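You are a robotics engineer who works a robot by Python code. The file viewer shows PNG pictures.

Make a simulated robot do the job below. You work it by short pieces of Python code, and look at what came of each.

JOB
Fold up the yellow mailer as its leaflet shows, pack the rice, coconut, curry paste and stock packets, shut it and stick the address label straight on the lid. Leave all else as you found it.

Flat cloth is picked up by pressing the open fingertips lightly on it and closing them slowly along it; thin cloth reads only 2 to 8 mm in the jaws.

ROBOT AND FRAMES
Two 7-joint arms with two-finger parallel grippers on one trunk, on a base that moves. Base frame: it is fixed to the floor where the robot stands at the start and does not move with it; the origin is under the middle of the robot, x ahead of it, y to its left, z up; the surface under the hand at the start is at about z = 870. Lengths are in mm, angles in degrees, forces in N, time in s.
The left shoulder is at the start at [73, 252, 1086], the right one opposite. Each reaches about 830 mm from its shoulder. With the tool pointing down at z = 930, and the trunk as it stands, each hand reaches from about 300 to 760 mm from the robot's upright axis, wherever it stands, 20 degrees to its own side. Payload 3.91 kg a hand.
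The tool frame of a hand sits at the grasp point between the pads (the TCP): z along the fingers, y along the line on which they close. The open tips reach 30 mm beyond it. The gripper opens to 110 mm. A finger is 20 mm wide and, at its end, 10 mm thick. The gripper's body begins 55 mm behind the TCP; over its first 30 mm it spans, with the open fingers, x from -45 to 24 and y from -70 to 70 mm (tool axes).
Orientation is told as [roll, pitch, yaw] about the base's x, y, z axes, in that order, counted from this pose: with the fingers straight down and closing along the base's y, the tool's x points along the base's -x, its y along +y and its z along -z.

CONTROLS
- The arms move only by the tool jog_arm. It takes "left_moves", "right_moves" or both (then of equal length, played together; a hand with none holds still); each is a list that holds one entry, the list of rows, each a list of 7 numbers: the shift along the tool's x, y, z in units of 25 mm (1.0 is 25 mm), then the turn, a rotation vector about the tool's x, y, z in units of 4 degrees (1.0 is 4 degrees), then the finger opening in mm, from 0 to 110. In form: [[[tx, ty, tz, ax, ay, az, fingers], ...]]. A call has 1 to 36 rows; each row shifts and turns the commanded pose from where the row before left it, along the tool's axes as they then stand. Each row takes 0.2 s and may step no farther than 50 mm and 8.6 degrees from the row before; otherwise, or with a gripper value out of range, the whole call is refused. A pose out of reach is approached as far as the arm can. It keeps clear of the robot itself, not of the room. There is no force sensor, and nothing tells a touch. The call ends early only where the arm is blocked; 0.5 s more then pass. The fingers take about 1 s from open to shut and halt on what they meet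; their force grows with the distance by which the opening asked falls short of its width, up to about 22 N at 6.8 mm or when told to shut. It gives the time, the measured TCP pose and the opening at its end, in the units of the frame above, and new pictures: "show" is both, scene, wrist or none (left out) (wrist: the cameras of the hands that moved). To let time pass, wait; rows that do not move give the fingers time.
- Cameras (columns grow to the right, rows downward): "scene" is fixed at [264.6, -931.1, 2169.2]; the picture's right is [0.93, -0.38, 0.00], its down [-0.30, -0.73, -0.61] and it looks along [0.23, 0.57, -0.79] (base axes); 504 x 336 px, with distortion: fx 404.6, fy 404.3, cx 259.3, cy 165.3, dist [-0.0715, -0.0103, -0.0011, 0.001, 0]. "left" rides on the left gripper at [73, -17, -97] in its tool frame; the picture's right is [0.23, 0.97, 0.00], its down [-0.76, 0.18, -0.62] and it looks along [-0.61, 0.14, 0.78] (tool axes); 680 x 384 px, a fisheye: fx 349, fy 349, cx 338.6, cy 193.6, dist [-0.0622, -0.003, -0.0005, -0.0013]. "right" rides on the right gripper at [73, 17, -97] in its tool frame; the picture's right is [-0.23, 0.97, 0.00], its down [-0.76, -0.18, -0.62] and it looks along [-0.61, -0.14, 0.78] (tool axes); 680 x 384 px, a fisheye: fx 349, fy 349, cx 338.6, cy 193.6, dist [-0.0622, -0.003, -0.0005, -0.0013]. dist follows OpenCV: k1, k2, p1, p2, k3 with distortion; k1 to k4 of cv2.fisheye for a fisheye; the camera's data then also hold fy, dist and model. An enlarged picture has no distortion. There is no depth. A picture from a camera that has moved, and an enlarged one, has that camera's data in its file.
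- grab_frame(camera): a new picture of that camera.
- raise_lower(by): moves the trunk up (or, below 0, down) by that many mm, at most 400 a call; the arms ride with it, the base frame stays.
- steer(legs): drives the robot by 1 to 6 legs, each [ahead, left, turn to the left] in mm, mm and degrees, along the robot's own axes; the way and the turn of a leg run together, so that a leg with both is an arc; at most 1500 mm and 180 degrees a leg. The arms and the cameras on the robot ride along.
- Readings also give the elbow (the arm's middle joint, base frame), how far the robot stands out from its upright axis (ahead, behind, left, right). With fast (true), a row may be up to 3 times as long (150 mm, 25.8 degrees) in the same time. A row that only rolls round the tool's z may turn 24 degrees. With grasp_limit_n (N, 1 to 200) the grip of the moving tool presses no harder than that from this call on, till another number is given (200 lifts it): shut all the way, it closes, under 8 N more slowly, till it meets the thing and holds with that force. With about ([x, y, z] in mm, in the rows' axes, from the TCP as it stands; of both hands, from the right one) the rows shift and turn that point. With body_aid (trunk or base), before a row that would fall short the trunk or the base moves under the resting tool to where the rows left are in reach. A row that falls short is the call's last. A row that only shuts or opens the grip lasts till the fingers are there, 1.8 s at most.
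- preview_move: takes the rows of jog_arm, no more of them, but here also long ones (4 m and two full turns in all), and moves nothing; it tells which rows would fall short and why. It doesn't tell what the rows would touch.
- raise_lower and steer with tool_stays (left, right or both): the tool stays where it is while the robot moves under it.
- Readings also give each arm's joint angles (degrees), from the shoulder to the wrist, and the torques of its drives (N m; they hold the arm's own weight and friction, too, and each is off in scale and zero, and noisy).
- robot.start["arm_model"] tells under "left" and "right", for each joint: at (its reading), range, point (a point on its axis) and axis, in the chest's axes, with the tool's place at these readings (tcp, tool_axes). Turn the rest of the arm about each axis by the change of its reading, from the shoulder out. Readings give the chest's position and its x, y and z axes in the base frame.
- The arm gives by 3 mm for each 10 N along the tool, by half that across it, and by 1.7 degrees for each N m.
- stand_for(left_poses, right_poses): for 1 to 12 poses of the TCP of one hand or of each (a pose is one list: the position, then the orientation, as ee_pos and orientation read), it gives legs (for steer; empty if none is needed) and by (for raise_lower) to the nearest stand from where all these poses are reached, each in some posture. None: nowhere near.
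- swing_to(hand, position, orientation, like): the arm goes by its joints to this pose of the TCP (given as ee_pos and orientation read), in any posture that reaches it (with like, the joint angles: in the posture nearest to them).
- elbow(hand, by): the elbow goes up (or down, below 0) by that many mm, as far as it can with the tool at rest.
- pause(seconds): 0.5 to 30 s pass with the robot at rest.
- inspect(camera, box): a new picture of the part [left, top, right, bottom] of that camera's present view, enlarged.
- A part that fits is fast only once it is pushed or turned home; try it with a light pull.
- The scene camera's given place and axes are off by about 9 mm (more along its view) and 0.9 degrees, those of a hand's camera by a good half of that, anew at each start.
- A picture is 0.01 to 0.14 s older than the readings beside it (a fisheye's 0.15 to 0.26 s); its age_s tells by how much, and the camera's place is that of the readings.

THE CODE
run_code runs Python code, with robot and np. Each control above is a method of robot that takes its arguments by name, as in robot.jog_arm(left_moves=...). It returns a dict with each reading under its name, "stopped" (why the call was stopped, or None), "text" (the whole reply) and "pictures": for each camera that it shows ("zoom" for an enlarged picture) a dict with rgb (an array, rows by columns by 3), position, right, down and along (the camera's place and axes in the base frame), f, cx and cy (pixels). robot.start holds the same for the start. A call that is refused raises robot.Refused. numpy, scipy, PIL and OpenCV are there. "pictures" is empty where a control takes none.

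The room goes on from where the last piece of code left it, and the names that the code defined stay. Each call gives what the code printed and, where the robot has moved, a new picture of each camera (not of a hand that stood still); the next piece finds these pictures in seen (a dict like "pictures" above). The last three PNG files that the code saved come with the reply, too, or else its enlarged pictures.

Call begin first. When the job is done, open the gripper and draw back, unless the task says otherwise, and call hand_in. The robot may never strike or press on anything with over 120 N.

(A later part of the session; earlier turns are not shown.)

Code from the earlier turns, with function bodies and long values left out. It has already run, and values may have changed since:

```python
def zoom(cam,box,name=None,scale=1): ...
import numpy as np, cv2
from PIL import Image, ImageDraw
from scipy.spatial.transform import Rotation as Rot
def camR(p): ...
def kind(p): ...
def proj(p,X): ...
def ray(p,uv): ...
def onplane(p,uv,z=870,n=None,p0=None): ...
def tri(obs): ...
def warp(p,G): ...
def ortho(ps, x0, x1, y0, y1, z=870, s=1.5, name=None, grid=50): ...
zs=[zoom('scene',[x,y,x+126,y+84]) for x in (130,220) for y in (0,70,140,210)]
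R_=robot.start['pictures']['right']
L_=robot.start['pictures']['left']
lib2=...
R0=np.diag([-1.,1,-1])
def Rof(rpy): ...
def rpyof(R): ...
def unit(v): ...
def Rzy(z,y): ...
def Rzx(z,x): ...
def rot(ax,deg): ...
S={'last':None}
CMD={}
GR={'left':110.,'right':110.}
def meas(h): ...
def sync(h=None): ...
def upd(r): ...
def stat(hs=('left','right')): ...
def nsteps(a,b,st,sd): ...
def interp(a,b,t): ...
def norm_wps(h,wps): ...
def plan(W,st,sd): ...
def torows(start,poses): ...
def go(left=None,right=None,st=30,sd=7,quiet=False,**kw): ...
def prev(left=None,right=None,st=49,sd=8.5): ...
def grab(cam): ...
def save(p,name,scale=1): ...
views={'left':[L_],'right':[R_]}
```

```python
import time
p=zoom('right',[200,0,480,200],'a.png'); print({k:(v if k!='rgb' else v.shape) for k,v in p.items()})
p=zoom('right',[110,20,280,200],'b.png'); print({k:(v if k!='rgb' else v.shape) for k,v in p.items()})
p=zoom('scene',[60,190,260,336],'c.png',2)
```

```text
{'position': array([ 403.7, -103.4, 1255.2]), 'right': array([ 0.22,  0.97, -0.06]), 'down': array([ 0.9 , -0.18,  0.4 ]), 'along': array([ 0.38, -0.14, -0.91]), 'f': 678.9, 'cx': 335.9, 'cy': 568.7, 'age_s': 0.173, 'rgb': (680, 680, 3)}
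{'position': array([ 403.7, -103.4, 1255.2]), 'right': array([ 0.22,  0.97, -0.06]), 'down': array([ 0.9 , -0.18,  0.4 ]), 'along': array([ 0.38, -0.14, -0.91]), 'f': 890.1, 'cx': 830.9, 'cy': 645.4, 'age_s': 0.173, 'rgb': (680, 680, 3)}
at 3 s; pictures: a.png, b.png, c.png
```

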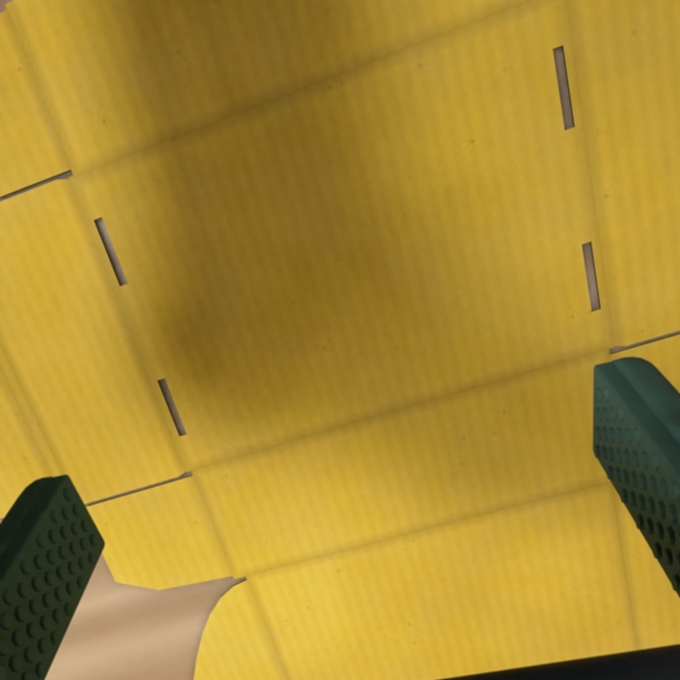

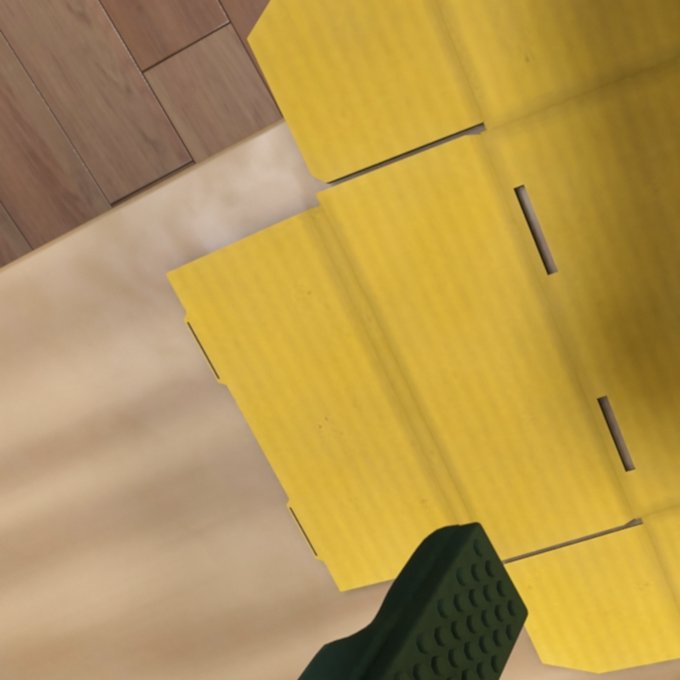

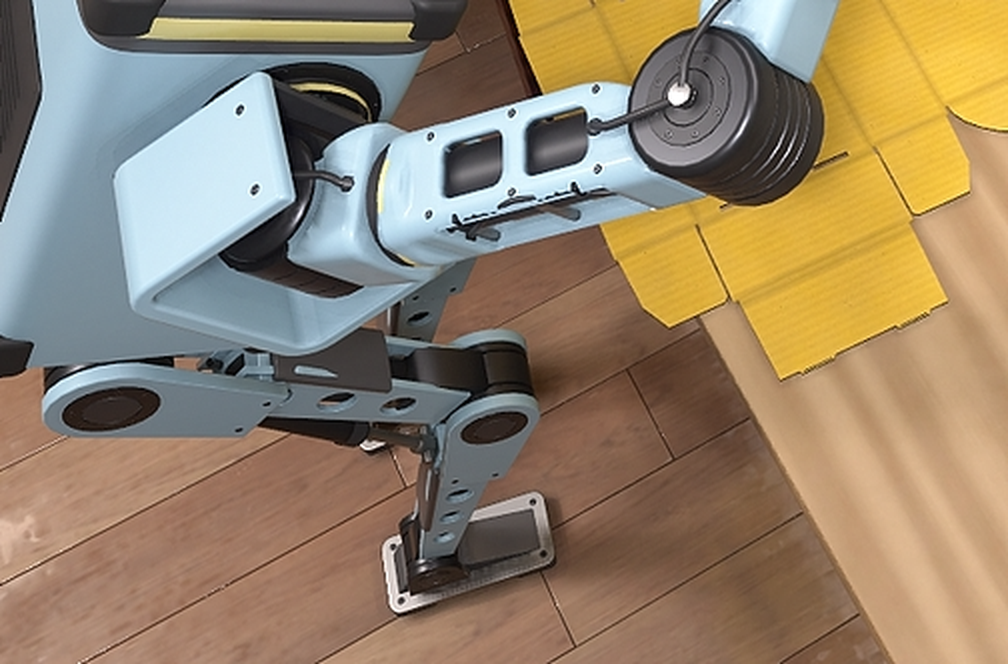

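```python
def tiles(h,rows=((0,140),(120,260)),xs=(60,200,340,480),w=150):
    return [zoom(h,[x,a,x+w,b]) for x in xs for a,b in rows]
CAL={'left':[],'right':[]}
def calview(h):
    upd(robot.pause(seconds=0.6))
    t=tiles(h); CAL[h].append({'tool':meas(h),'tiles':t,'full':grab(h)})
t0=time.time()
calview('right')
for w in [([400,-120,1100],[0,15,0]),([420,-250,1060],[0,10,35]),([420,-120,1030],[0,20,-25]),([520,-150,1100],[0,10,5]),([380,-200,1130],[10,-5,10])]:
    t=prev(right=[w]); print(t)
    if 'every row' in t:
        go(right=[w]); calview('right')
print(time.time()-t0)
ortho(CAL['right'][1]['tiles'],200,800,-450,220,z=872,s=2,name='a.png');
ortho(CAL['right'][-1]['tiles'],200,800,-450,220,z=872,s=2,name='b.png');
```

```text
every row is in reach
right [ 400.1 -120.3 1100.9] [-0.2, 15.0, 0.0] g 109.7 err [ 0.1 -0.3  0.9] 0.2 J [147, 32, -88, 103, 131, -104, 77] elb [343, -402, 1220]
every row is in reach
right [ 422.7 -248.9 1058.5] [0.3, 10.2, 35.2] g 109.7 err [ 2.7  1.1 -1.5] 0.4 J [145, 50, -92, 112, 116, -108, 29] elb [292, -486, 1188]
every row is in reach
right [ 422.2 -119.6 1032.1] [0.0, 20.1, -25.3] g 109.7 err [2.2 0.4 2.1] 0.3 J [146, 35, -100, 105, 131, -89, 92] elb [337, -416, 1203]
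every row is in reach
right [ 520.3 -151.  1103.5] [0.1, 10.1, 5.1] g 109.7 err [ 0.3 -1.   3.5] 0.2 J [148, 26, -96, 79, 120, -107, 50] elb [354, -373, 1222]
every row is in reach
right [ 378.8 -199.  1131.7] [10.0, -5.1, 10.0] g 109.7 err [-1.2  1.   1.7] 0.1 J [155, 54, -85, 119, 125, -96, 62] elb [256, -502, 1213]
64.49751353263855
at 14 s; pictures: scene, right, a.png, b.png
```

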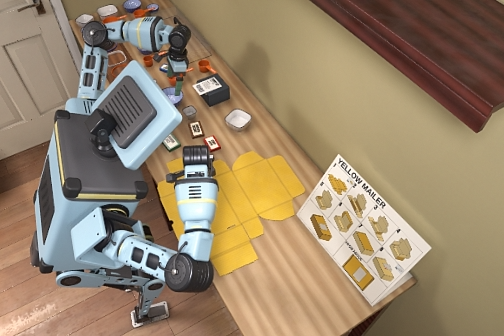

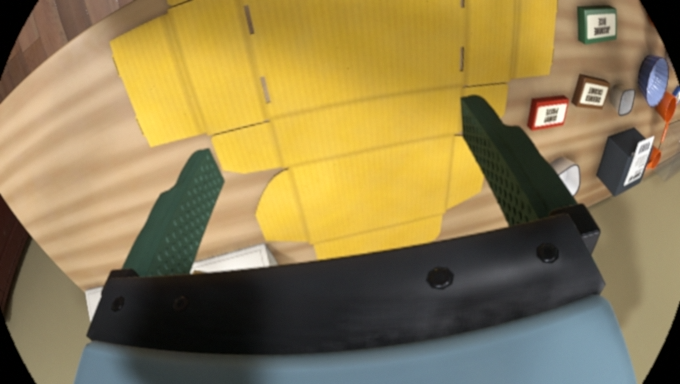

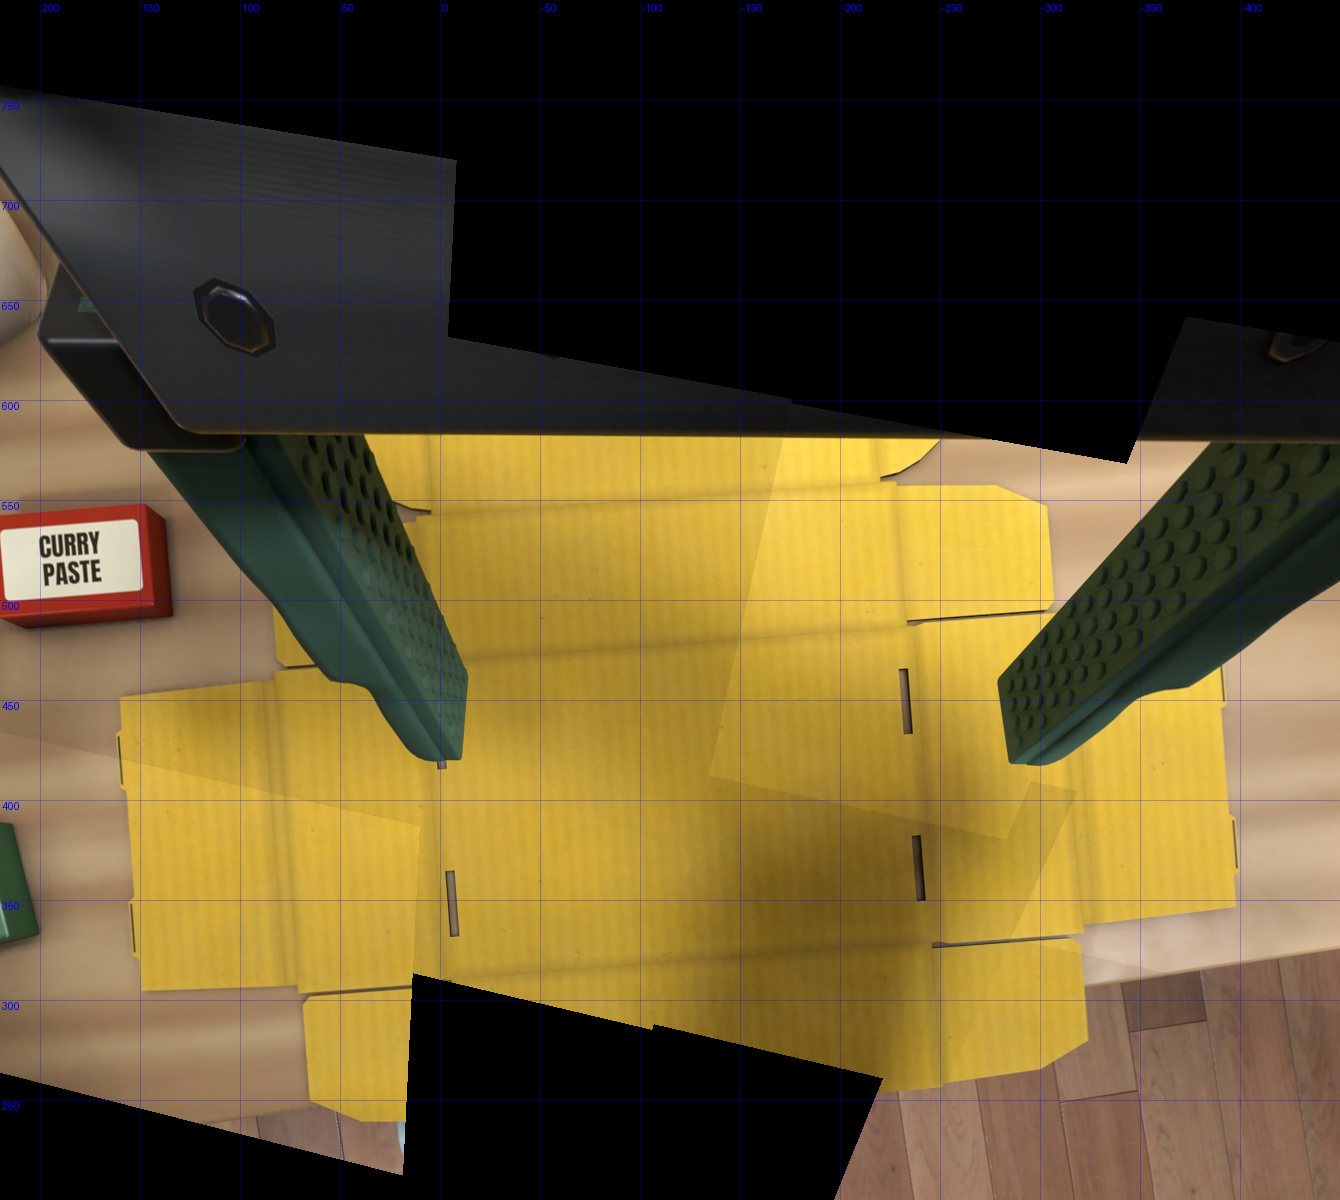

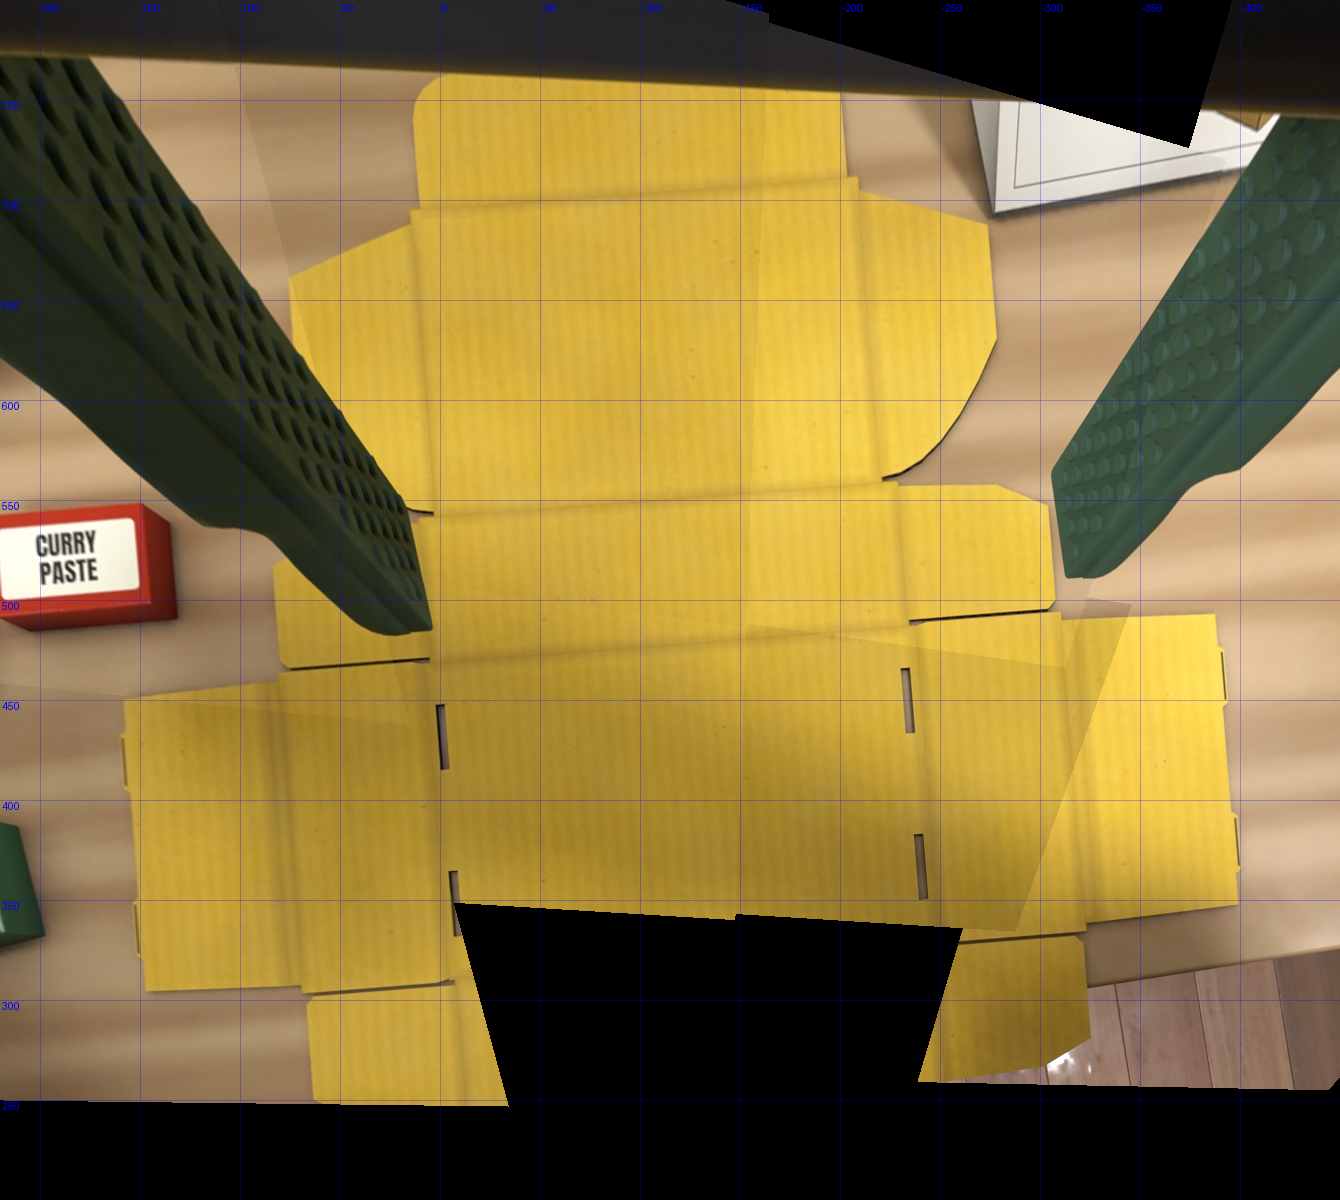

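```python
print(prev(right=[([380,-430,1100],[0,5,20])]))
go(right=[([380,-430,1100],[0,5,20])]); calview('right')
for w in [([400,100,1100],[0,10,-30]),([400,-40,1100],[0,15,0]),([420,-30,1030],[0,20,-35]),([480,-20,1090],[0,10,20]),([350,20,1100],[-10,0,-10])]:
    t=prev(left=[w]); print(t)
    if 'every row' in t:
        go(left=[w]); calview('left')
```

```text
right hand would fall short: row 5 (row 5: joint 1, 6 at its end (1 is at the shoulder); short by 12.0 mm and 1.0 degrees; another posture of the arm reaches the last pose; with body_aid the robot looks for a place from which the rows are in reach)
STOPPED None

right [ 382.6 -413.2 1101.6] [0.8, 4.0, 19.6] g 109.7 err [ 2.6 16.8  1.6] 1.4 J [167, 75, -107, 111, 114, -115, 20] elb [158, -563, 1166]
left hand would fall short: row 5 (row 5: joint 2 at its end (1 is at the shoulder); short by 42.0 mm and 6.0 degrees; another posture of the arm reaches the last pose; with body_aid the robot looks for a place from which the rows are in reach)
left hand would fall short: row 5, 6, 7, 8 (row 5: joint 2 at its end (1 is at the shoulder); short by 41.0 mm and 0.0 degrees; another posture of the arm reaches the last pose; with body_aid the robot looks for a place from which the rows are in reach)
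left hand would fall short: row 4, 5, 6, 7, 8 (row 4: joint 2 at its end (1 is at the shoulder); short by 7.0 mm and 1.0 degrees; another posture of the arm reaches the last pose; with body_aid the robot looks for a place from which the rows are in reach)
left hand would fall short: row 5, 6, 7, 8 (row 5: joint 2 at its end (1 is at the shoulder); short by 41.0 mm and 2.0 degrees; another posture of the arm reaches the last pose; with body_aid the robot looks for a place from which the rows are in reach)
left hand would fall short: row 6, 7 (row 6: joint 2 at its end (1 is at the shoulder); short by 21.0 mm and 1.0 degrees; another posture of the arm reaches the last pose; with body_aid the robot looks for a place from which the rows are in reach)
at 17 s; pictures: scene, right, 122_zoom.png, 123_zoom.png, 124_zoom.png
```

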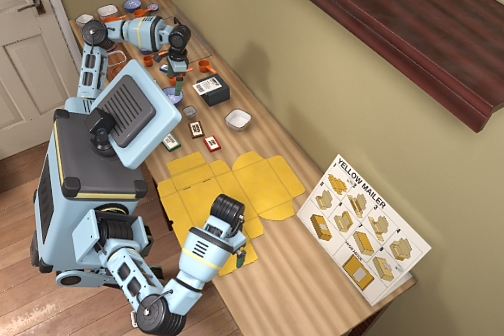

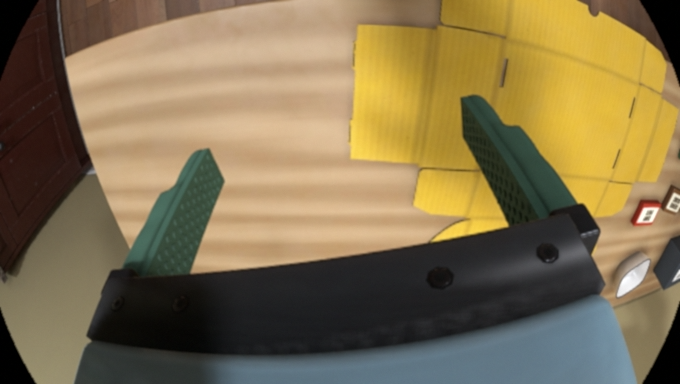

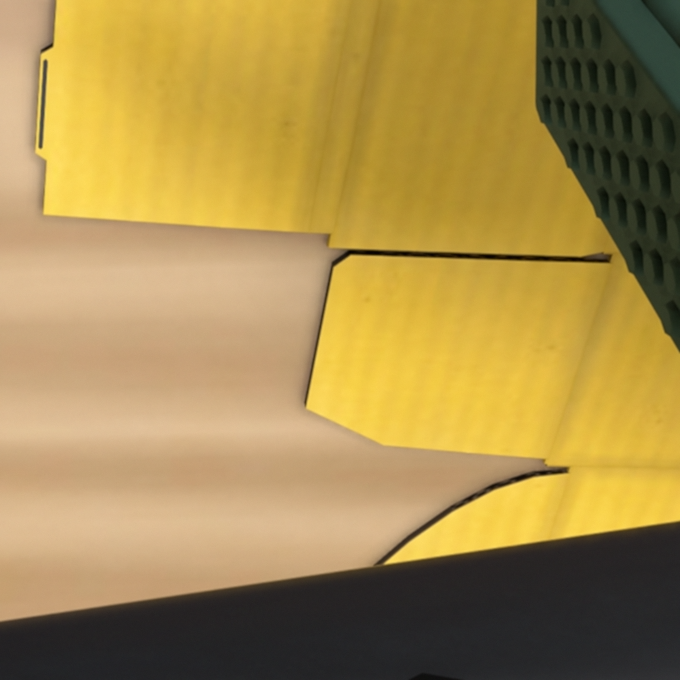

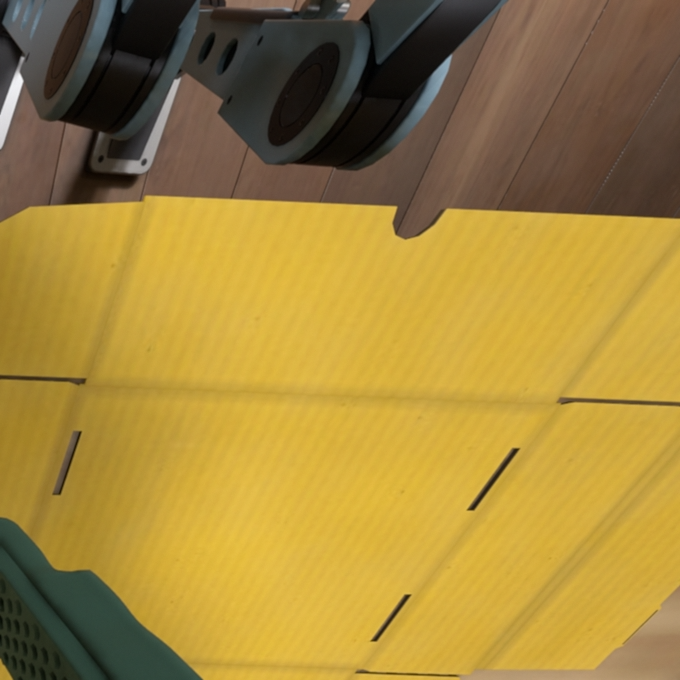

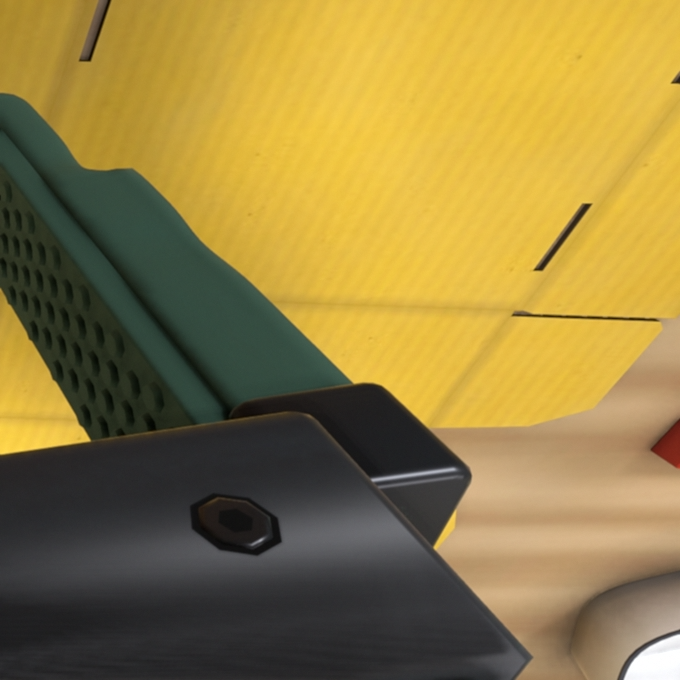

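```python
lib3 = r'''
from scipy.optimize import least_squares
AM=robot.start['arm_model']
def chest():
    r=S['last']; return np.array(r['chest position'],float),np.array(r['chest axes'],float).T
def _rv(a,t):
    K=np.array([[0,-a[2],a[1]],[a[2],0,-a[0]],[-a[1],a[0],0]]); return np.eye(3)+np.sin(t)*K+(1-np.cos(t))*K@K
def fk(h,q,ch=None,full=False):
    m=AM[h]; c,C=ch if ch is not None else chest()
    R=C.copy(); t=c.copy(); pts=[]; axs=[]
    for i in range(7):
        a=unit(m['axis'][i]); p=np.array(m['point'][i])
        pts.append(R@p+t); axs.append(R@a)
        Ri=_rv(a,np.radians(q[i]-m['at'][i])); t=t+R@(p-Ri@p); R=R@Ri
    P=R@np.array(m['tcp'])+t; T=R@np.array(m['tool_axes']).T
    if full: return P,T,np.array(pts),np.array(axs)
    return P,T
RNG=np.array(AM['left']['range'])
def ik(h,p,R,q0,ch=None,it=80,center=0.3):
    q=np.array(q0,float); ch=ch if ch is not None else chest(); mid=RNG.mean(1); half=(RNG[:,1]-RNG[:,0])/2
    for k in range(it):
        P,T,pts,axs=fk(h,q,ch,True)
        e=np.r_[(p-P)/300,Rot.from_matrix(R@T.T).as_rotvec()]
        J=np.vstack([np.cross(axs,P-pts).T/300,axs.T])
        Jp=J.T@np.linalg.inv(J@J.T+1e-4*np.eye(6))
        u=(q-mid)/half
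        g=-center*u**7*(k<it-8)
        dq=Jp@e+(np.eye(7)-Jp@J)@g
        n=np.abs(dq).max()
        if n>0.3: dq*=0.3/n
        q=np.clip(q+np.degrees(dq),RNG[:,0],RNG[:,1])
    P,T=fk(h,q,ch)
    return q,np.linalg.norm(P-p)+5*np.degrees(Rot.from_matrix(R@T.T).magnitude())
def margin(q): return np.minimum(q-RNG[:,0],RNG[:,1]-q).min()
def iks(h,p,R,n=12,ch=None,seed=0):
    rs=np.random.RandomState(seed); out=[]
    R=np.array(R,float) if np.ndim(R)==2 else Rof(R); p=np.array(p,float)
    for i in range(n):
        q,e=ik(h,p,R,rs.uniform(RNG[:,0],RNG[:,1])*0.8,ch)
        if e<2 and not any(np.abs(q-o).max()<15 for o in out): out.append(q)
    out.sort(key=lambda q:-margin(q))
    return out
def showiks(h,p,R,n=12,ch=None):
    for q in iks(h,p,R,n,ch):
        pts=fk(h,q,ch,True)[2]
        print('  ',np.round(q).astype(int),'m',round(margin(q)),'elb',np.round(pts[3]),'wr',np.round(pts[5]))
def mv(left=None,right=None,**kw):
    t=prev(left,right)
    if 'every row' not in t: print('NOT MOVED:',t); return False
    return go(left,right,**kw)
def swing(h,p,R,like=None):
    o=rpyof(R) if np.ndim(R)==2 else R
    kw={} if like is None else {'like':[float(v) for v in like]}
    try: r=upd(robot.swing_to(hand=h,position=[float(v) for v in p],orientation=[float(v) for v in o],**kw))
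    except robot.Refused as e: print('REFUSED',e); return False
    CMD[h]=(np.array(p,float),Rof(o))
    if r['stopped']: print('STOPPED',r['stopped']); sync(h)
    stat([h]); return not r['stopped']
'''
open('lib3.py','w').write(lib3); exec(lib3)
for h in ('left','right'):
    P,T=fk(h,S['last'][h+'_joint angles']); print(P,meas(h)[0],rpyof(T))
showiks('left',[430,330,1134],[0,15,0])
showiks('left',[430,0,1000],[0,0,0])
showiks('left',[430,0,920],[0,0,-90])
showiks('left',[430,0,920],[0,0,90])
```

```text
[ 427.49  328.98 1136.21] [ 427.8  328.1 1134. ] [-0.22 15.    0.05]
[ 381.84 -413.73 1102.98] [ 382.5 -412.8 1102.1] [ 0.67  3.88 19.51]
   [   1  133   45   96  135 -104   35] m 11 elb [ 211.  481. 1289.] wr [ 479.  330. 1317.]
   [138  14 -92 102 -73  88 -93] m 27 elb [ 387.  306. 1190.] wr [ 430.    0. 1190.]
   [137  14 -91 102 106 -90  88] m 25 elb [ 389.  306. 1183.] wr [ 430.    0. 1190.]
   [127  15 -94 105  96 -86   0] m 29 elb [ 400.  307. 1126.] wr [ 430.    0. 1110.]
   [130  14 -97 105 -82  84   0] m 31 elb [ 398.  305. 1141.] wr [ 430.   -0. 1110.]
at 17 s; pictures: none, as the robot has not moved
```

```python
mv(right=[([400,-330,1080],[0,5,20])])
r=upd(robot.raise_lower(by=150)); print(r['text']); sync()
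showiks('left',[430,330,1234],[0,15,0])
showiks('left',[450,0,1000],[0,0,0])
showiks('left',[450,0,920],[0,0,-90])
showiks('left',[450,0,920],[0,0,90])
```

```text
right [ 395.5 -328.7 1079.2] [-0.2, 5.2, 19.7] g 109.7 err [-4.5  1.3 -0.8] 0.4 J [156, 65, -98, 116, 117, -109, 34] elb [212, -539, 1178]
clock: 20.3
left_ee_pos: [430.9, 330.3, 1284.0]
left_orientation: [-0.1, 15.1, 0.1]
left_gripper_width: 109.8
left_joint angles: [-22.5, 144.0, 35.8, 83.1, 140.0, -99.6, 24.0]
left_joint torques: [14.5, 6.19, 6.02, -5.26, -0.07, -0.35, -0.03]
left_elbow: [187.4, 435.3, 1469.0]
right_ee_pos: [399.8, -330.8, 1230.9]
right_orientation: [-0.2, 5.1, 19.7]
right_gripper_width: 109.7
right_joint angles: [115.8, 58.5, -79.4, 104.2, 106.7, -115.1, 30.2]
right_joint torques: [15.66, -1.65, 7.29, -0.16, 0.02, -0.07, -0.03]
right_elbow: [205.8, -520.6, 1305.7]
trunk travel left (down, up): [-500.0, 14.0]
robot x, y, heading: [0.6, -1.7, 0.1]
stands out: [537.0, 280.0, 513.0, 592.0]
chest position: [-4.1, 0.9, 1251.4]
chest axes: [[0.9827, 0.0, -0.185], [0.0, 1.0, -0.0001], [0.185, 0.0001, 0.9827]]
   [ -33  136   49   89  129 -100   32] m 11 elb [ 204.  470. 1418.] wr [ 479.  330. 1417.]
   [ 136   49 -113   89  121 -108   38] m 7 elb [ 216.  487. 1376.] wr [ 479.  330. 1417.]
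   [ 135   49 -112   89  -59  108 -142] m 7 elb [ 217.  487. 1374.] wr [ 479.  330. 1417.]
   [ 101   11 -101   87  -89   80 -104] m 34 elb [ 348.  286. 1245.] wr [ 450.    0. 1190.]
   [ 99  11 -97  87  89 -82  76] m 33 elb [ 347.  288. 1233.] wr [ 450.    0. 1190.]
   [ 77  10 -81  82  66 -91 -19] m 24 elb [ 322.  281. 1117.] wr [ 450.    0. 1110.]
   [  77   10  -81   82 -114   91  161] m 11 elb [ 322.  281. 1117.] wr [ 450.    0. 1110.]
   [  90   10  -99   82 -100   78  -16] m 33 elb [ 341.  280. 1179.] wr [ 450.   -0. 1110.]
   [  67    7  -68   82   54 -100  155] m 15 elb [ 300.  267. 1073.] wr [ 450.   -0. 1110.]
at 20 s; pictures: scene, right, left
```

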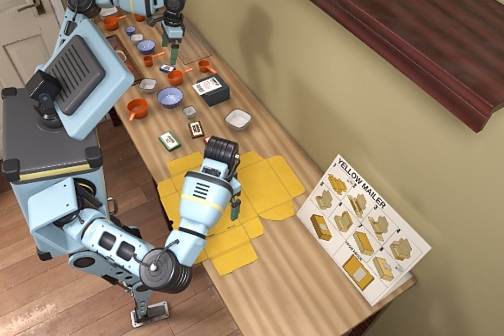

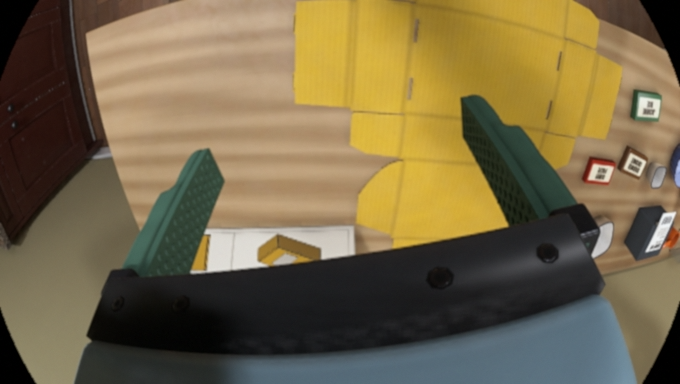

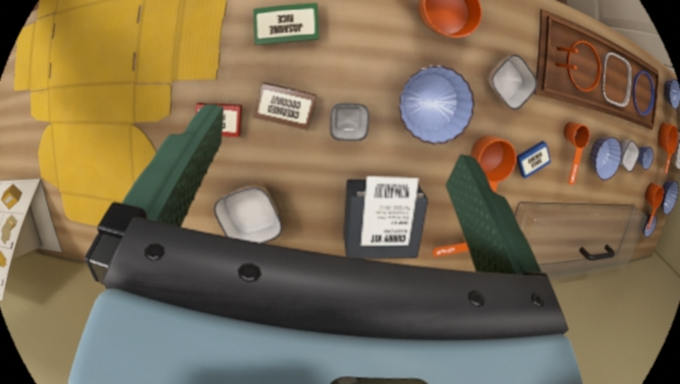

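```python
calview('left')
ortho(CAL['left'][0]['tiles'],150,800,-250,1000,z=872,s=1.2,name='a.png');
qs=iks('left',[420,250,1130],[0,10,-20]); print(qs)
swing('left',[420,250,1130],[0,10,-20],like=[110,40,-85,100,110,-105,30])
```

```text
[array([ 121.39,   46.81, -105.41,  104.34,  109.43,  -94.78,   35.27]), array([ 119.71,   47.11, -103.18,  104.34,  -71.43,   95.99, -144.31]), array([-43.92, 138.24,  54.31, 104.34, 118.37, -83.33,  30.21])]
left [ 420.8  250.  1129.5] [-0.2, 10.1, -20.2] g 109.8 err [ 0.8  0.  -0.5] 0.3 J [106, 48, -85, 104, 102, -105, 38] elb [258, 477, 1274]
at 26 s; pictures: scene, left, a.png
```

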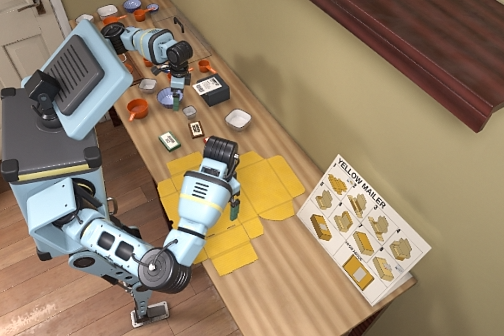

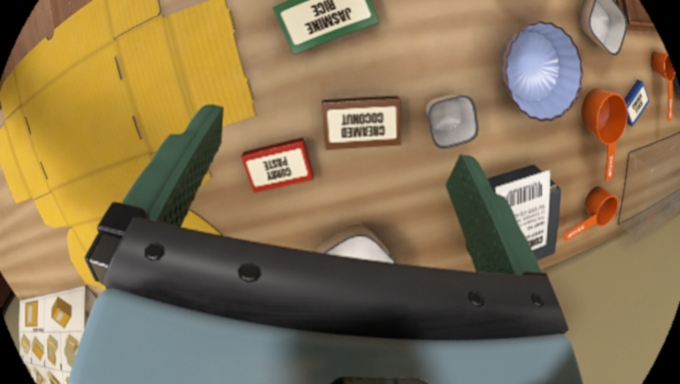

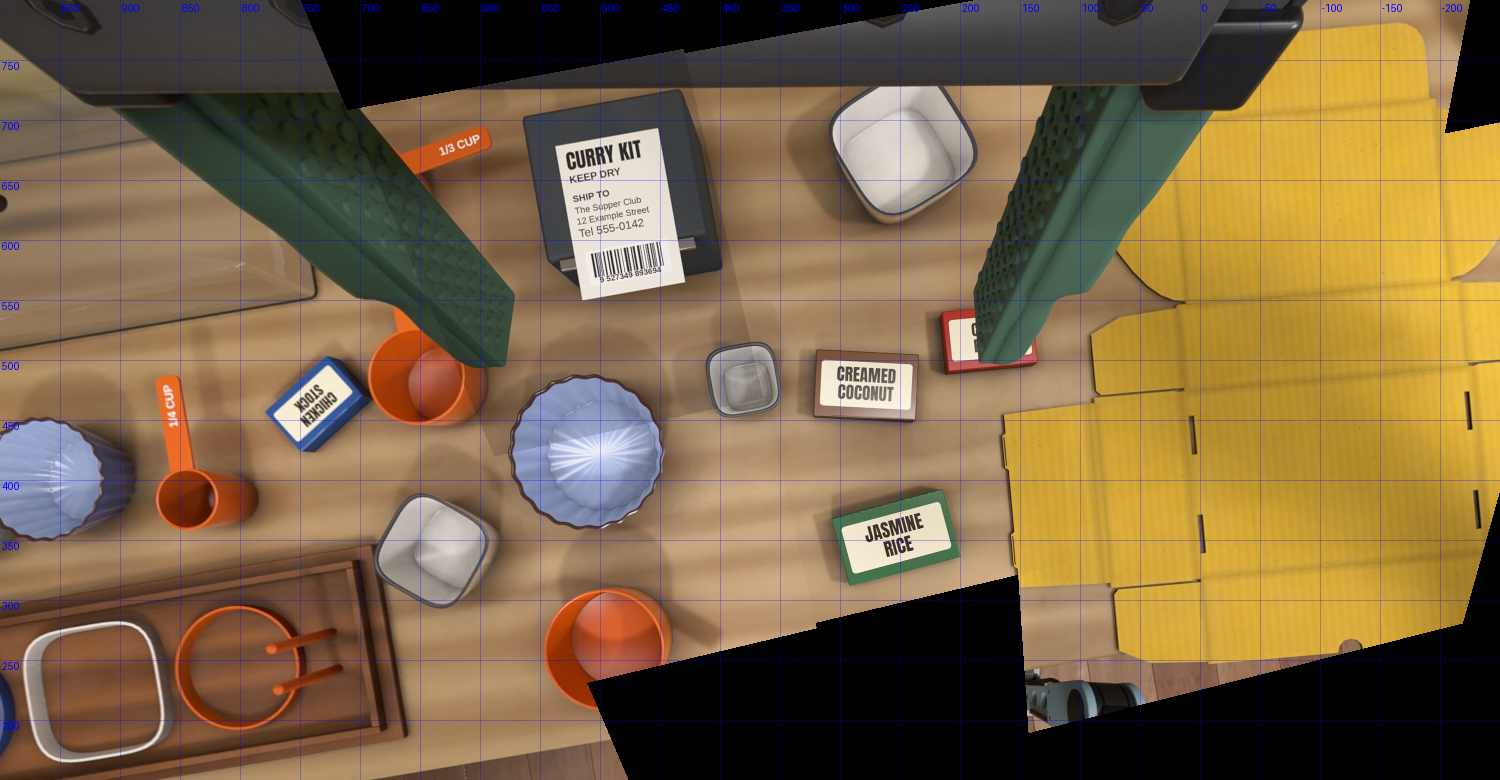

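```python
r=upd(robot.steer(legs=[[-30,-150,4]])); sync(); print(r['text'])
for w in [([400,60,1100],[0,10,-30]),([400,-60,1100],[0,15,0]),([420,-60,1030],[0,20,-35]),([480,-60,1090],[0,10,20]),([350,-20,1100],[-10,0,-10])]:
    if mv(left=[w]): calview('left')
save(ortho(CAL['left'][-1]['tiles'],200,800,-450,220,z=872,s=1.5),'a.png')
```

```text
clock: 28.9
left_ee_pos: [375.3, 127.1, 1128.8]
left_orientation: [-0.1, 10.1, -16.0]
left_gripper_width: 109.8
left_joint angles: [105.8, 47.6, -85.3, 103.9, 102.0, -105.4, 37.9]
left_joint torques: [15.8, -0.65, 8.07, -0.97, -0.03, -0.15, -0.09]
left_elbow: [199.0, 338.6, 1274.0]
right_ee_pos: [396.9, -453.1, 1230.4]
right_orientation: [-0.3, 5.3, 24.1]
right_gripper_width: 109.7
right_joint angles: [116.4, 58.5, -80.5, 104.0, 107.1, -114.8, 30.0]
right_joint torques: [15.62, -2.45, 7.35, -0.57, -0.06, 0.01, -0.04]
right_elbow: [218.8, -655.1, 1308.7]
trunk travel left (down, up): [-501.0, 14.0]
robot x, y, heading: [-23.5, -154.1, 4.5]
stands out: [508.0, 280.0, 547.0, 591.0]
chest position: [-29.7, -153.2, 1252.5]
chest axes: [[0.9806, 0.0735, -0.1817], [-0.0748, 0.9972, -0.0004], [0.1811, 0.0139, 0.9834]]
left [ 398.3   62.3 1102.7] [-0.1, 9.9, -29.9] g 109.8 err [-1.7  2.3  2.7] 0.2 J [103, 36, -86, 99, 98, -104, 30] elb [242, 292, 1260]
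left [ 399.6  -60.5 1103.1] [0.2, 15.0, 0.0] g 109.8 err [-0.4 -0.5  3.1] 0.2 J [102, 19, -86, 88, 105, -101, 66] elb [290, 201, 1259]
left [ 421.   -60.5 1030.1] [-0.3, 20.1, -35.0] g 109.8 err [ 1.  -0.5  0.1] 0.3 J [100, 11, -96, 76, 100, -102, 26] elb [302, 153, 1241]
left [ 480.3  -58.9 1090.2] [0.0, 10.0, 20.3] g 109.8 err [0.3 1.1 0.2] 0.3 J [105, 14, -92, 69, 104, -94, 72] elb [297, 176, 1271]
left [ 349.2  -18.7 1102.1] [-10.0, -0.3, -10.0] g 109.8 err [-0.8  1.3  2.1] 0.3 J [104, 37, -87, 115, 99, -84, 63] elb [237, 295, 1266]
at 39 s; pictures: scene, right, left, a.png
```

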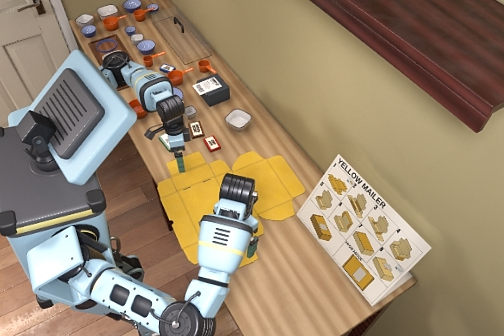

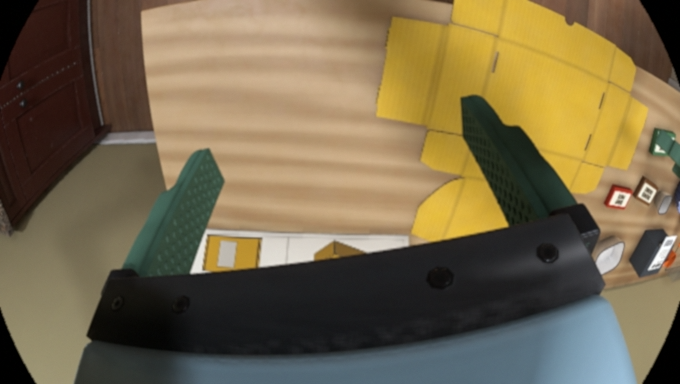

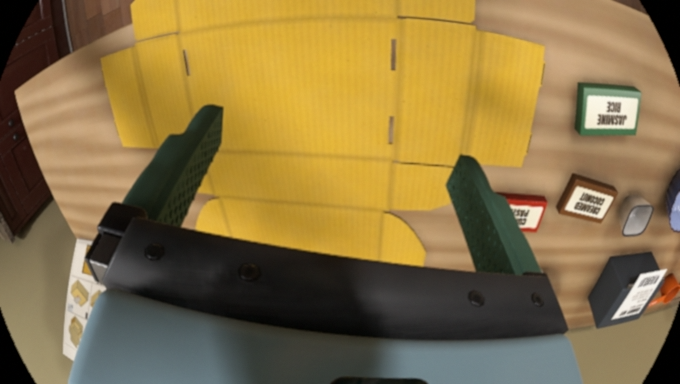

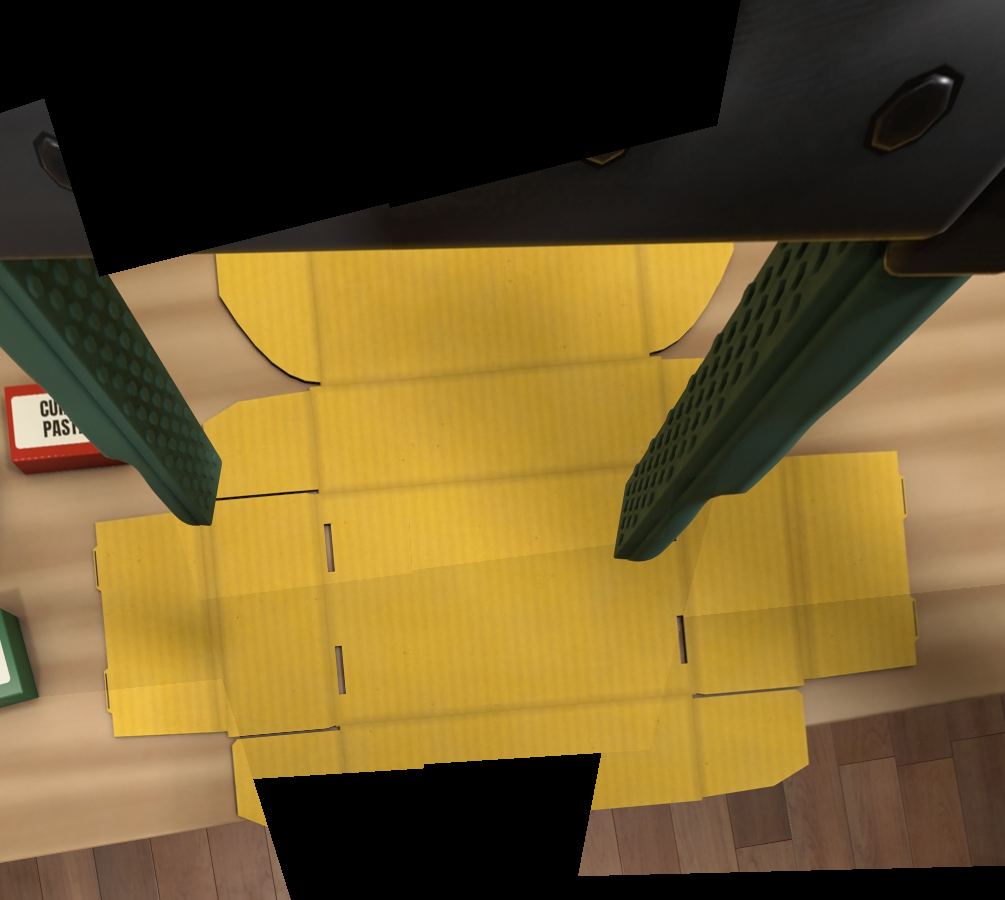

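```python
LM=[(906,701),(918,868),(452,903),(442,737),(121,698),(142,991),(1235,907),(1215,615),(1047,506),(1088,1040),(309,1100),(988,225),(290,277),(858,178),(411,210)]
LM=[np.array([800-v/2,220-u/2]) for u,v in LM]
def yel(im):
    f=im.astype(np.float32); y=(f[...,1]-f[...,2])/(f.sum(-1)+1)
    return (1/(1+np.exp(-(y-0.17)*40))*np.clip((f[...,0]-50)/40,0,1)).astype(np.float32)
def patch(tl,c,r,s=4,z=872):
    xs=c[0]+np.arange(r*s,-r*s-1,-1)/s; ys=c[1]+np.arange(r*s,-r*s-1,-1)/s
    G=np.stack(np.broadcast_arrays(xs[:,None],ys[None,:],z),-1).astype(float)
    out=np.zeros(G.shape[:2]+(3,),np.uint8); M=np.zeros(G.shape[:2],bool)
    for p in tl:
        im,m=warp(p,G); out[m]=im[m]; M|=m
    f=out.astype(int); occ=(f[...,1]>f[...,0]-3)&M
    return out,M,occ
SZ=[zoom('scene',[x,y,x+84,y+56]) for x in (150,225) for y in (145,190,235)]
ALL=[(h,v) for h in ('right','left') for v in CAL[h]]+[('scene',{'tiles':SZ}),('scene',{'tiles':zs})]
OBS=[]
for j,c in enumerate(LM):
    tm=None
    for h,v in [('right',CAL['right'][k]) for k in (1,5,0,4,2,6)]:
        im,M,occ=patch(v['tiles'],c,20)
        if M.all() and occ.mean()<0.02: tm=yel(im); break
    if tm is None: print('no tm',j); continue
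    n=0
    for i,(h,v) in enumerate(ALL):
        rr=44 if h=='scene' else 36
        im,M,occ=patch(v['tiles'],c,rr)
        res=cv2.matchTemplate(yel(im),tm,cv2.TM_CCOEFF_NORMED); _,mx,_,(a,b)=cv2.minMaxLoc(res)
        sl=(slice(b,b+161),slice(a,a+161))
        if mx>(0.8 if j<4 else 0.97) and M[sl].mean()>0.99 and occ[sl].mean()<0.04:
            X=np.array([c[0]+(rr-20)-b/4,c[1]+(rr-20)-a/4,872]); p=v['tiles'][0]
            OBS.append((i,j,h,p['position'],camR(p),camR(p)@unit(X-p['position']))); n+=1
    print(j,n,end='; ')
def fixcam(pos,C,d): return pos+C.T@d[:3], (C.T@Rot.from_rotvec(np.radians(d[3:])).as_matrix()).T
HI={'right':0,'left':1,'scene':2}
def resid(x,prior=True):
    D=x[:18].reshape(3,6); z=x[18]; L=x[19:19+2*len(LM)].reshape(-1,2); V=x[19+2*len(LM):].reshape(-1,6); out=[]
    for i,j,h,pos,C,d in OBS:
        o,C2=fixcam(pos,C,D[HI[h]]+(V[i] if h!='scene' else 0)); w=C2.T@d; X=o+w*(z-o[2])/w[2]; out+=list((X[:2]-L[j])/0.4)
    if prior:
        out+=list(D[:2,:3].ravel()/4)+list(D[:2,3:].ravel()/0.5)+list(D[2,:3]/9)+list(D[2,3:]/0.9)+list(V[:,:3].ravel()/0.5)+list(V[:,3:].ravel()/0.1)
    return np.array(out)
x0=np.r_[np.zeros(18),872,np.array(LM).ravel(),np.zeros(6*len(ALL))]
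sol=least_squares(resid,x0,loss='soft_l1'); x=sol.x
print(); print(x[:18].reshape(3,6),x[18]); print(np.std(resid(x,False))*0.4)
print(x[19:19+2*len(LM)].reshape(-1,2)); print(x[19+2*len(LM):].reshape(-1,6))
cov=np.linalg.inv(sol.jac.T@sol.jac); print(np.sqrt(np.diag(cov))[:23])
save(SZ[0],'a.png')
```

```text
0 9; 1 9; 2 10; 3 12; 4 12; 5 10; 6 9; 7 7; 8 7; 9 9; 10 6; 11 5; no tm 12
13 4; 14 3; 
[[  2.8    0.33   1.32  -0.25  -0.07  -0.32]
 [ -0.36  -1.51  -8.03  -0.14  -0.17   0.33]
 [ -9.81   4.98 -16.84   0.05   0.95  -0.23]] 870.9740687185058
0.15803467042517108
[[ 452.7  -232.29]
 [ 369.21 -238.53]
 [ 350.47   -5.97]
 [ 433.34    0.89]
 [ 451.53  159.04]
 [ 305.7   147.55]
 [ 350.51 -398.09]
 [ 496.54 -386.74]
 [ 551.15 -302.68]
 [ 283.75 -324.47]
 [ 252.06   64.61]
 [ 692.55 -271.93]
 [ 728.54  263.56]
 [ 715.99 -206.76]
 [ 698.18   17.61]]
[[-0.07  0.47 -0.03 -0.1  -0.08  0.05]
 [-0.19 -0.08  0.33  0.01 -0.06 -0.07]
 [-0.38 -0.54 -0.12  0.08  0.01 -0.04]
 [ 0.03  0.26 -0.67 -0.05 -0.05  0.02]
 [ 0.34 -0.44  1.01  0.03  0.06  0.01]
 [-0.07 -0.04 -0.11  0.07  0.01  0.04]
 [ 0.49  0.27 -0.05 -0.06  0.12 -0.02]
 [ 0.01  0.03 -0.01  0.01  0.08 -0.08]
 [-0.02  0.37 -0.53 -0.07 -0.07  0.  ]
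 [-0.05  0.18  0.06 -0.03  0.04  0.03]
 [-0.11 -0.72 -0.02  0.1  -0.01  0.05]
 [-0.02 -0.18  0.56  0.02 -0.01 -0.03]
 [ 0.19  0.06 -0.09 -0.01 -0.04  0.03]
 [ 0.    0.    0.    0.    0.    0.  ]
 [ 0.    0.    0.    0.    0.    0.  ]]
Traceback (most recent call last):
  File "code15", line 47, in <module>
    cov=np.linalg.inv(sol.jac.T@sol.jac); print(np.sqrt(np.diag(cov))[:23])
numpy.linalg.LinAlgError: Singular matrix
at 39 s; pictures: 213_zoom.png, 214_zoom.png, 215_zoom.png
```

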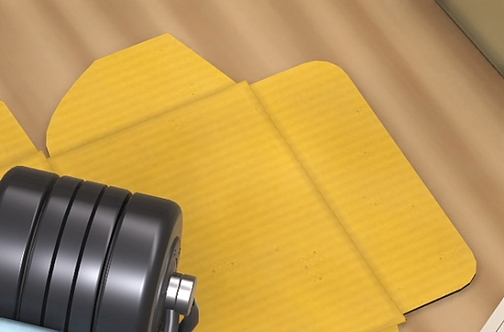

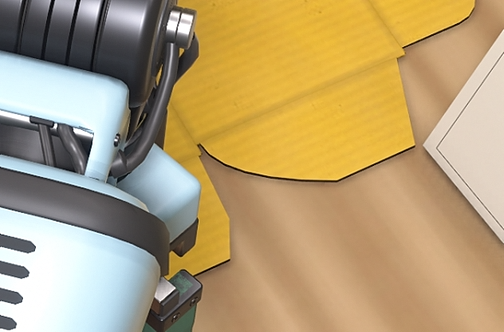

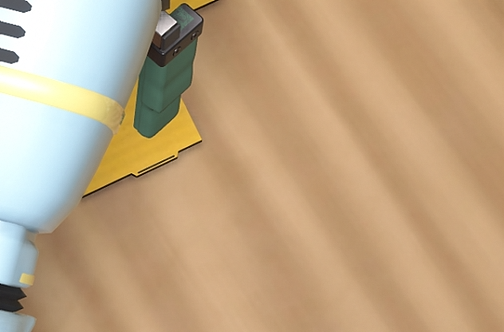

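```python
DCAL={k:x[:18].reshape(3,6)[i].copy() for k,i in HI.items()}
def fix(p,cam):
    if p.get('fixed'): return p
    p=dict(p); o,C=fixcam(np.array(p['position'],float),camR(p),DCAL[cam]); p['position']=o; p['right'],p['down'],p['along']=C; p['fixed']=True; return p
def zoom(cam,box,name=None,scale=1):
    p=fix(robot.inspect(camera=cam,box=[int(b) for b in box])['pictures']['zoom'],cam)
    if name: save(p,name,scale)
    return p
def grab(cam): return fix(robot.grab_frame(camera=cam)['pictures'][cam],cam)
for h in CAL:
    for v in CAL[h]: v['tiles']=[fix(p,h) for p in v['tiles']]; v['full']=fix(v['full'],h)
SZ=[fix(p,'scene') for p in SZ]; zs=[fix(p,'scene') for p in zs]
ZT=868.5   # table (guess)
BOX={'o':np.array([401.4,-119.0,ZT]),'yaw':4.68}
def BR(): return rot([0,0,1],BOX['yaw'])
def B(x,y=None,z=None):
    v=np.asarray(x,float) if y is None else np.array([x,y,z],float)
    return BOX['o']+v@BR().T
def toB(p): return (np.asarray(p,float)-BOX['o'])@BR()
def orthoB(ps,x0,x1,y0,y1,z=2.5,s=2,name=None,grid=20):
    xs=np.arange(x1,x0,-1/s); ys=np.arange(y1,y0,-1/s)
    G=B(np.stack(np.broadcast_arrays(xs[:,None],ys[None,:],z),-1).astype(float))
    out=np.zeros(G.shape[:2]+(3,),np.uint8)
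    if isinstance(ps,dict): ps=[ps]
    for p in ps:
        im,m=warp(p,G); out[m]=im[m]
    if name:
        I=Image.fromarray(out); D=ImageDraw.Draw(I,'RGBA')
        if grid:
            for x in np.arange(np.ceil(x0/grid)*grid,x1,grid):
                D.line([(0,(x1-x)*s),(I.width,(x1-x)*s)],fill=(0,0,255,50)); D.text((2,(x1-x)*s),str(int(x)),fill=(0,0,255,255))
            for y in np.arange(np.ceil(y0/grid)*grid,y1,grid):
                D.line([((y1-y)*s,0),((y1-y)*s,I.height)],fill=(0,0,255,50)); D.text(((y1-y)*s+2,2),str(int(y)),fill=(0,0,255,255))
        I.save(name)
    return out
orthoB(CAL['right'][6]['tiles'],-170,170,-300,20,s=4,name='a.png');
orthoB(SZ[:1]+SZ[3:4]+CAL['right'][5]['tiles'],60,400,-220,220,s=3,name='b.png');
orthoB(zs,-180,400,-320,320,s=2,name='c.png');
```

```text
at 39 s; pictures: a.png, b.png, c.png
```

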